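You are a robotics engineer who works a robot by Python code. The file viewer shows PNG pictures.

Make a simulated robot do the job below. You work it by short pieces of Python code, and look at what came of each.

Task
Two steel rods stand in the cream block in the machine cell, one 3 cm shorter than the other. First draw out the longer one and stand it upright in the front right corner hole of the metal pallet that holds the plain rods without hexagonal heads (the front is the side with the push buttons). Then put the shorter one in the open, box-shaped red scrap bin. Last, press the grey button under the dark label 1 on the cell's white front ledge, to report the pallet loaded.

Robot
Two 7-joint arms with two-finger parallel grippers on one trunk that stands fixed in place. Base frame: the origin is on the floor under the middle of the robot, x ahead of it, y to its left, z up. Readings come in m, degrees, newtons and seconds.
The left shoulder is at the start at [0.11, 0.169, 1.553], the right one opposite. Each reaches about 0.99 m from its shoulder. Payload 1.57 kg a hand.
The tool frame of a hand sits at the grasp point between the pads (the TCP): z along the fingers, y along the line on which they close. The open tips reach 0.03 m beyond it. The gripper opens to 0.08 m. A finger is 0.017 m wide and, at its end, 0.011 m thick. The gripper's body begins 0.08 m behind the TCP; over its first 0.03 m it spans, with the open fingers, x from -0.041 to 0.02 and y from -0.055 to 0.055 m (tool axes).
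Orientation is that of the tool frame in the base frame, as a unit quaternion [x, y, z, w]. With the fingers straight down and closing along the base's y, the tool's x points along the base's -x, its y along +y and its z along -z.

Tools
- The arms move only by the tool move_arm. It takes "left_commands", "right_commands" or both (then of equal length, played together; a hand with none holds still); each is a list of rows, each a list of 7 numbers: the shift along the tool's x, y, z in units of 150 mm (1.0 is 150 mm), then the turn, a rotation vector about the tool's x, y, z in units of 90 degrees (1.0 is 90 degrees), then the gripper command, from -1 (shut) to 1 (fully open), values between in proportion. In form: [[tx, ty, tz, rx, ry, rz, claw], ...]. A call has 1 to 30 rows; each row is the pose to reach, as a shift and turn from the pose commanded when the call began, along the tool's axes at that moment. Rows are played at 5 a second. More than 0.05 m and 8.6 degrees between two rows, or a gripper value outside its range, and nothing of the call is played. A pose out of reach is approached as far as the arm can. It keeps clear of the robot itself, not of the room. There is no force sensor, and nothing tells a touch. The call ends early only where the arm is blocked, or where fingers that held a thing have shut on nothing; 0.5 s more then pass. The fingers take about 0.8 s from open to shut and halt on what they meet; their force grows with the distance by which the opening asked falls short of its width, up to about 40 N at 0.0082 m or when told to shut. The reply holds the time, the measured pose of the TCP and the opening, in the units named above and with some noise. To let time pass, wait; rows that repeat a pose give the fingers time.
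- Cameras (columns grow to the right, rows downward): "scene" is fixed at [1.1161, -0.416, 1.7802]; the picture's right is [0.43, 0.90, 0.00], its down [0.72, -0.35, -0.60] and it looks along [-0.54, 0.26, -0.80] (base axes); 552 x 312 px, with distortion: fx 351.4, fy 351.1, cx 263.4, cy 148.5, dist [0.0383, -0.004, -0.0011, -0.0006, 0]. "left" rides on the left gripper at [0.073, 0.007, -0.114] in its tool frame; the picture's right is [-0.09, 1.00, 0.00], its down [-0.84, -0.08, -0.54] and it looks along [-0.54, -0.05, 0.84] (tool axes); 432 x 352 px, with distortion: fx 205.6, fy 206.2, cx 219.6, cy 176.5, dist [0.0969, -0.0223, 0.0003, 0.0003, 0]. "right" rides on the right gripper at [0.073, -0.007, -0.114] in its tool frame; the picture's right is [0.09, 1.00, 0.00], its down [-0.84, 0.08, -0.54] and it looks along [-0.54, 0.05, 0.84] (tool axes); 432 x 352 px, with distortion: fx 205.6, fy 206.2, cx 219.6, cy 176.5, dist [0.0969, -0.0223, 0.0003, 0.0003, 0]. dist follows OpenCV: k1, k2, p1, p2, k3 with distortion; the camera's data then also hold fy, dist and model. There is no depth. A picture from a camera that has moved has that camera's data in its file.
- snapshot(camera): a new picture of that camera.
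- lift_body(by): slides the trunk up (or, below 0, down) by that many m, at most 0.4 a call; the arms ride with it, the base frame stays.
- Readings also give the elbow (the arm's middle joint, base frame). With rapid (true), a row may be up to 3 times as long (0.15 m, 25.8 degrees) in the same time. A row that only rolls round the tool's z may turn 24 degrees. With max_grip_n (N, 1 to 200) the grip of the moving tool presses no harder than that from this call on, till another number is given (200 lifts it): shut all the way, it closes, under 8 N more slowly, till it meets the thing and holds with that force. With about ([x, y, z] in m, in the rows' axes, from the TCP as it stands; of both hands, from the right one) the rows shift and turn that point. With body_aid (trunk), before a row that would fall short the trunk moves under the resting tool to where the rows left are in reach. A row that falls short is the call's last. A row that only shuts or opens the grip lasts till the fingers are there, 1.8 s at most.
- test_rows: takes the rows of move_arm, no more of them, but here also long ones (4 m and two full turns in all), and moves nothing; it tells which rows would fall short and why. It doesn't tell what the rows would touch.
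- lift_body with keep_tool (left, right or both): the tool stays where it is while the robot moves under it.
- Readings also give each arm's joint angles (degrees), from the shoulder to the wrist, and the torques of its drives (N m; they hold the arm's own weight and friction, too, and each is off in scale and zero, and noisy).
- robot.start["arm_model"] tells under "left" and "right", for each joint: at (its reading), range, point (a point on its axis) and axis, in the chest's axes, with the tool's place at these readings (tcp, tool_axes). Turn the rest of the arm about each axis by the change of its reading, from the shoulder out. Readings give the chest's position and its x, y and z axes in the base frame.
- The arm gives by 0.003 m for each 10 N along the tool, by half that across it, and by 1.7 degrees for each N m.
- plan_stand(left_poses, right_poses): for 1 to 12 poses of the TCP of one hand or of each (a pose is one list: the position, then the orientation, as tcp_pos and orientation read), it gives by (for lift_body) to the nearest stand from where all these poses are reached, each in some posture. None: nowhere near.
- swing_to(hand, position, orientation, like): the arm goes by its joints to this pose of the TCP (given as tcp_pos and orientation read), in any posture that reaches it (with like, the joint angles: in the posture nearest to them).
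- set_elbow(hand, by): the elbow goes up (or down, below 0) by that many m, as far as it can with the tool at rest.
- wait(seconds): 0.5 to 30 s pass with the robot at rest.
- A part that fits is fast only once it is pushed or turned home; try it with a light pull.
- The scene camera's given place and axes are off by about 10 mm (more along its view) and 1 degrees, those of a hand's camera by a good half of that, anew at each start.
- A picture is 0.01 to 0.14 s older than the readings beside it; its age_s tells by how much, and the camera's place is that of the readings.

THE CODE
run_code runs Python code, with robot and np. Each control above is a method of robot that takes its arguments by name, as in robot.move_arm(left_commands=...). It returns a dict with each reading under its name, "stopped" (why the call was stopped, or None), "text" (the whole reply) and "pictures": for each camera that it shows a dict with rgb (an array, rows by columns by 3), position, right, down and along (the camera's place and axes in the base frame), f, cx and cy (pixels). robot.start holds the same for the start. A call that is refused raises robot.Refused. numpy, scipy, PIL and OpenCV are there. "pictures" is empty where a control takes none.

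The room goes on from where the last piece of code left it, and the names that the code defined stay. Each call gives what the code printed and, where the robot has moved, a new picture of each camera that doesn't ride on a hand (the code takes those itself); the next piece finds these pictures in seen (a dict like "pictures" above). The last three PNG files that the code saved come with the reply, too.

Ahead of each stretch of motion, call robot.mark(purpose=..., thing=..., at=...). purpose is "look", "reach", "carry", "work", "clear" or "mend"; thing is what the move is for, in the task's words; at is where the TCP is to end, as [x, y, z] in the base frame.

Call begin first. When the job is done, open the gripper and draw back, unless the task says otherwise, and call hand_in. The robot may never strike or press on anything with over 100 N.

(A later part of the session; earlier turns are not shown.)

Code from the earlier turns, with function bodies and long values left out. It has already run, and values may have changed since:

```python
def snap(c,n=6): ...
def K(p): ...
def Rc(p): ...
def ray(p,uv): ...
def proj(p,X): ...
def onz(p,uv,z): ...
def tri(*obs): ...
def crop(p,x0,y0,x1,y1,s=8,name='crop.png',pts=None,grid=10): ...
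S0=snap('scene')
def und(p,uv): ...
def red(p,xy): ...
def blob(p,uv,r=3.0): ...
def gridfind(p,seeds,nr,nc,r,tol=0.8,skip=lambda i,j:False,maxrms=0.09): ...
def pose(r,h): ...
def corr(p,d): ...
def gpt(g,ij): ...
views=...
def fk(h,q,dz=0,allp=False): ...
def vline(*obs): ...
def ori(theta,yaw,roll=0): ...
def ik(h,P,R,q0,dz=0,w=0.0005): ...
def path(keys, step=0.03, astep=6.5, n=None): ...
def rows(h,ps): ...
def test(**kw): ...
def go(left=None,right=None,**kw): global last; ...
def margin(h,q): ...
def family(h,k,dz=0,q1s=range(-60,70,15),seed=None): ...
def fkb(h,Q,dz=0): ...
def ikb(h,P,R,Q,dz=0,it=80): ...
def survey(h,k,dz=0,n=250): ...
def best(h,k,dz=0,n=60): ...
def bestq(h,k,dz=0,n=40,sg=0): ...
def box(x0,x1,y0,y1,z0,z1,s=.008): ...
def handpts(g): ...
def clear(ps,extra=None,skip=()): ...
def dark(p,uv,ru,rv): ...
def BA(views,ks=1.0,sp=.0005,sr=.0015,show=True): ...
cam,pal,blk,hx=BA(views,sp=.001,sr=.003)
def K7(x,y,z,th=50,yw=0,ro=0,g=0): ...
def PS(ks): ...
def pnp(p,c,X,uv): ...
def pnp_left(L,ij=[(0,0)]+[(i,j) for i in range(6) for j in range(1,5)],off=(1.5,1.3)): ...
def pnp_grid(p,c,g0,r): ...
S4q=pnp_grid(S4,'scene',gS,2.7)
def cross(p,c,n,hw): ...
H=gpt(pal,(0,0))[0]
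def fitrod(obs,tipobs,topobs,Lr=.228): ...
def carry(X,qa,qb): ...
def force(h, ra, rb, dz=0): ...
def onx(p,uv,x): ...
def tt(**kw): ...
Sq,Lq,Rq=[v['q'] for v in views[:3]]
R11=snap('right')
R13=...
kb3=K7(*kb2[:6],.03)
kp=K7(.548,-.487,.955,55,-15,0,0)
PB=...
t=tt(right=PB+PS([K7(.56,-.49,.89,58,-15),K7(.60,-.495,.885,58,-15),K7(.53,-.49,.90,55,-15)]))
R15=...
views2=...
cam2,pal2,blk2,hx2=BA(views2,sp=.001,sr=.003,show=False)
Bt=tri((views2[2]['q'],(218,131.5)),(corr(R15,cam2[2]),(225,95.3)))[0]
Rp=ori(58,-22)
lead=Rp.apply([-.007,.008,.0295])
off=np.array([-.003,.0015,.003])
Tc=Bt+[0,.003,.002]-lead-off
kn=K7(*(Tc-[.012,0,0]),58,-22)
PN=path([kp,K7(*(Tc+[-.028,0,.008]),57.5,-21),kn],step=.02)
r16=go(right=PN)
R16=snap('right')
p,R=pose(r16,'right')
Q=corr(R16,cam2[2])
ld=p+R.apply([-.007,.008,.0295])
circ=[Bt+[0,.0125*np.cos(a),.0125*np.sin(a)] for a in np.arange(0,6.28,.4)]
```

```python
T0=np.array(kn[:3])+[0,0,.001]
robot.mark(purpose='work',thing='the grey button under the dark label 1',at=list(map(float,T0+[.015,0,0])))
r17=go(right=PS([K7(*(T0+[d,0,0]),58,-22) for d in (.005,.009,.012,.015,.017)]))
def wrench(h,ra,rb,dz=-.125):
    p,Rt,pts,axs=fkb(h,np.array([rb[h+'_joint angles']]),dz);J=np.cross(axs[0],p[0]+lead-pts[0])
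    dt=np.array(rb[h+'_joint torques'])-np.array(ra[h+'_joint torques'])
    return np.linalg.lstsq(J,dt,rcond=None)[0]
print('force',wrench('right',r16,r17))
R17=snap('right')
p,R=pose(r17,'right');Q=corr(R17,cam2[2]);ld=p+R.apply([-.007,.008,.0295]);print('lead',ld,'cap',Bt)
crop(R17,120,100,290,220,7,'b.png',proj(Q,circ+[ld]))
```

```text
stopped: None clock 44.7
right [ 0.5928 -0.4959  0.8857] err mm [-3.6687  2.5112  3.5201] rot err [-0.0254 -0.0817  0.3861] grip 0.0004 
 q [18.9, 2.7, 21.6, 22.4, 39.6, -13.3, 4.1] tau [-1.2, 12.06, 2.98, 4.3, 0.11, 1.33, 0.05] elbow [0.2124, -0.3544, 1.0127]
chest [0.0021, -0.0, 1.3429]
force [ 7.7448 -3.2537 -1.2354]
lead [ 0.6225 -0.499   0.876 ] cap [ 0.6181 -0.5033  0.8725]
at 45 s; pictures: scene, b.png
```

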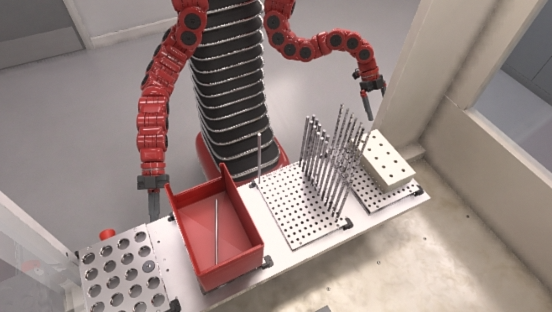

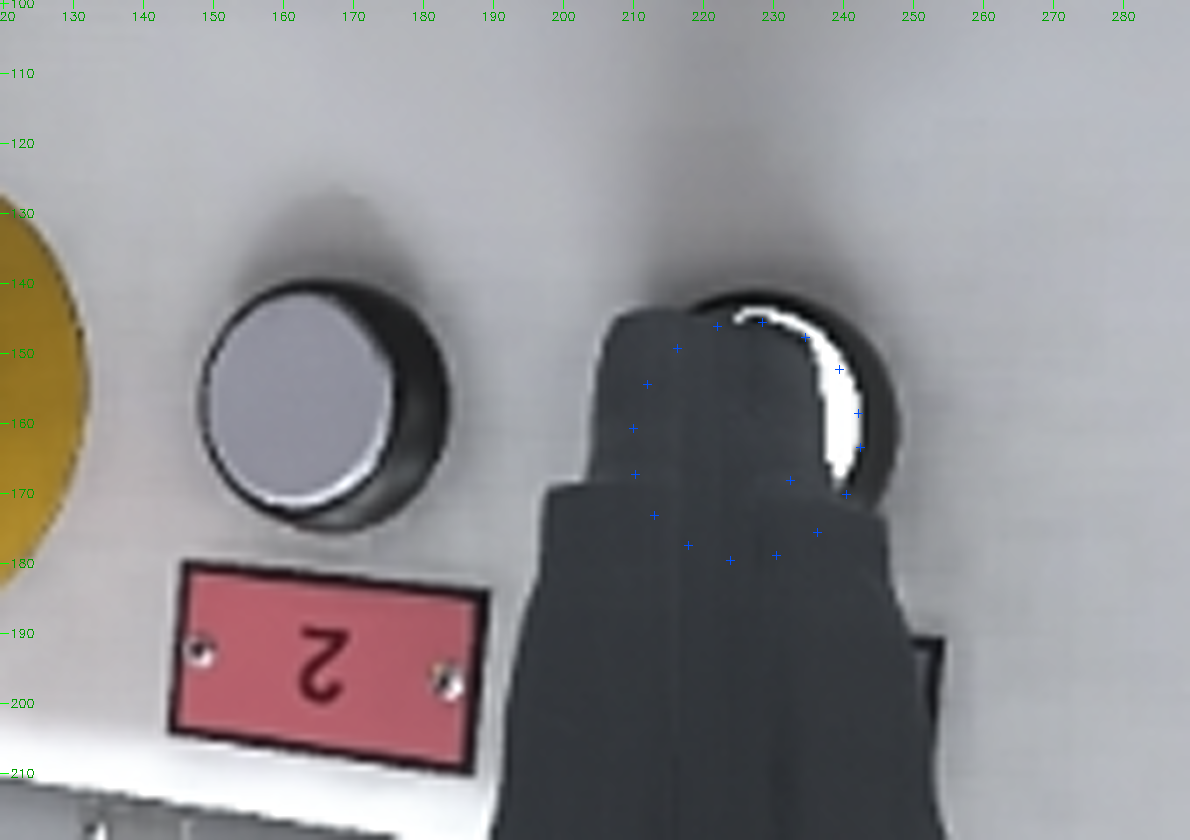

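```python
ke=K7(.53,-.485,.945,54,-18,0,.08)
P=path([K7(*(T0+[.017,0,0]),58,-22),K7(*(T0+[-.018,0,.008]),58,-22),ke],step=.018)
t=tt(right=P);print(t)
if t.startswith('every'):
    robot.mark(purpose='clear',thing='the grey button under the dark label 1',at=ke[:3])
    r18=go(right=P)
    R18=snap('right');S18=snap('scene')
    crop(R18,0,0,432,352,2,'a.png',grid=40)
    crop(S18,140,80,440,305,4,'b.png',proj(S4q,[H,H+[0,0,.209]]),grid=20)
    D=dict(rgb=np.clip(np.abs(S18['f32']-S0['f32'])*3,0,255).astype(np.uint8));crop(D,60,80,440,312,3,'c.png',grid=40)
```

```text
every row is in reach
stopped: None clock 46.8
right [ 0.5286 -0.4842  0.9471] err mm [-1.4  0.8  2.1] rot err [-0.1798 -0.0354  0.0935] grip 0.0801 
 q [37.2, 1.7, 27.4, 29.5, 55.5, -18.7, 5.3] tau [0.72, 8.69, 1.82, 2.04, -0.02, 0.82, 0.06] elbow [0.1495, -0.3759, 1.0508]
chest [0.0022, -0.0009, 1.3429]
at 47 s; pictures: scene, a.png, b.png, c.png
```

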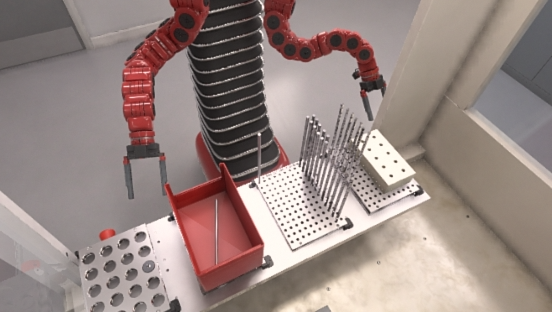

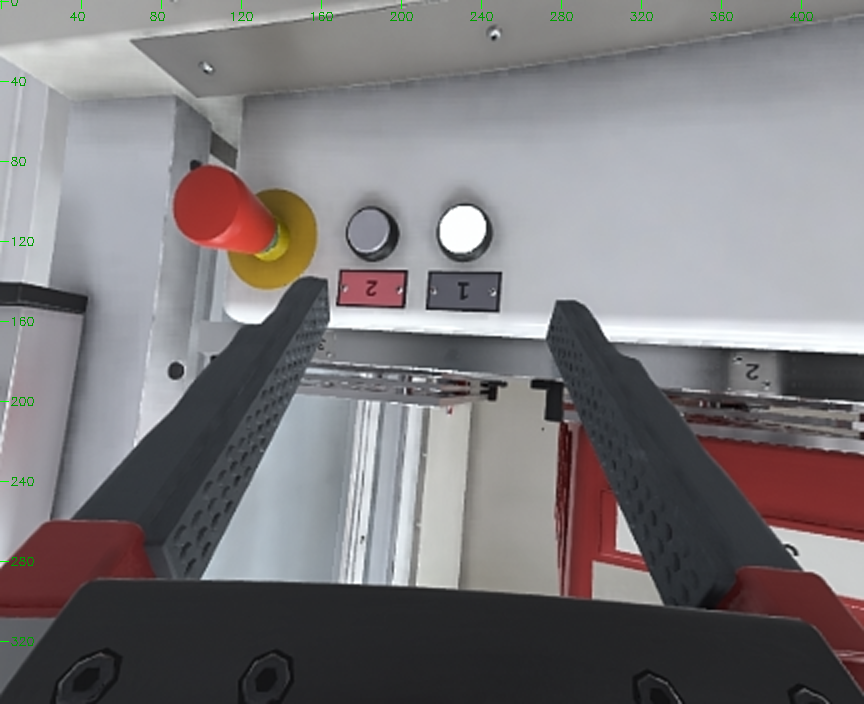

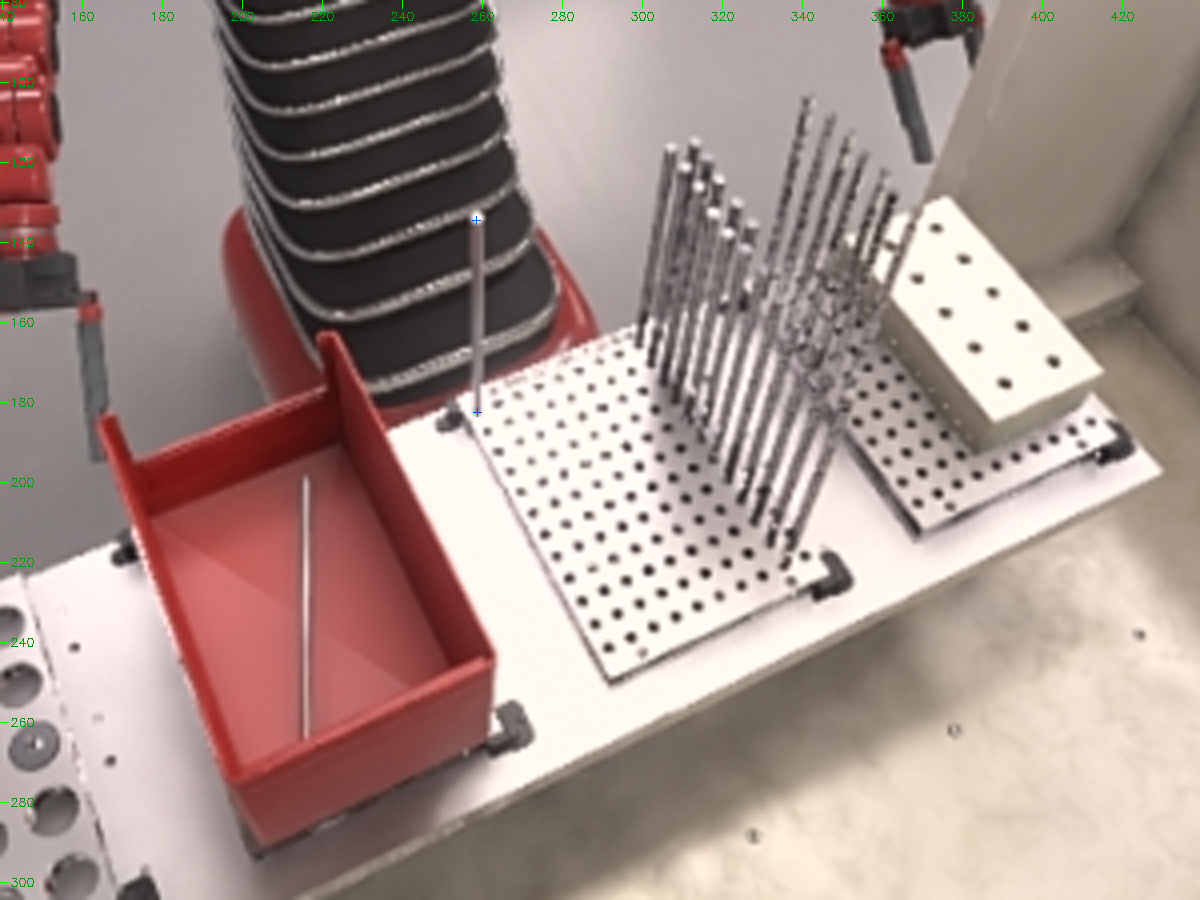

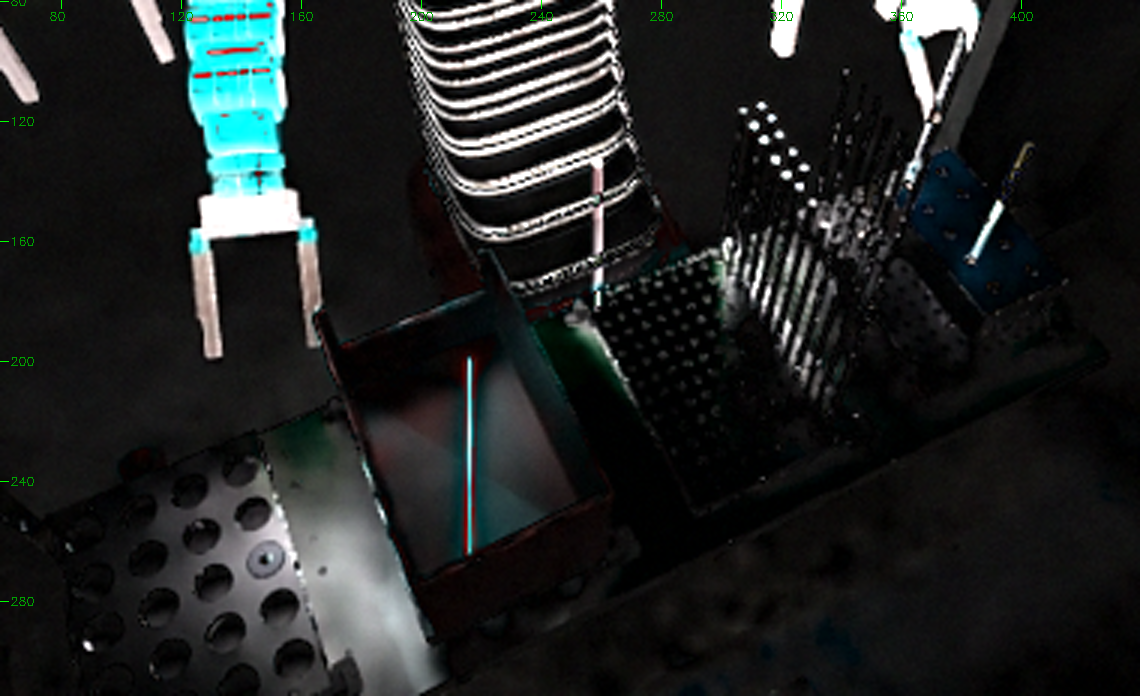

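Request:
hand_in()

```text
Handed in.
```

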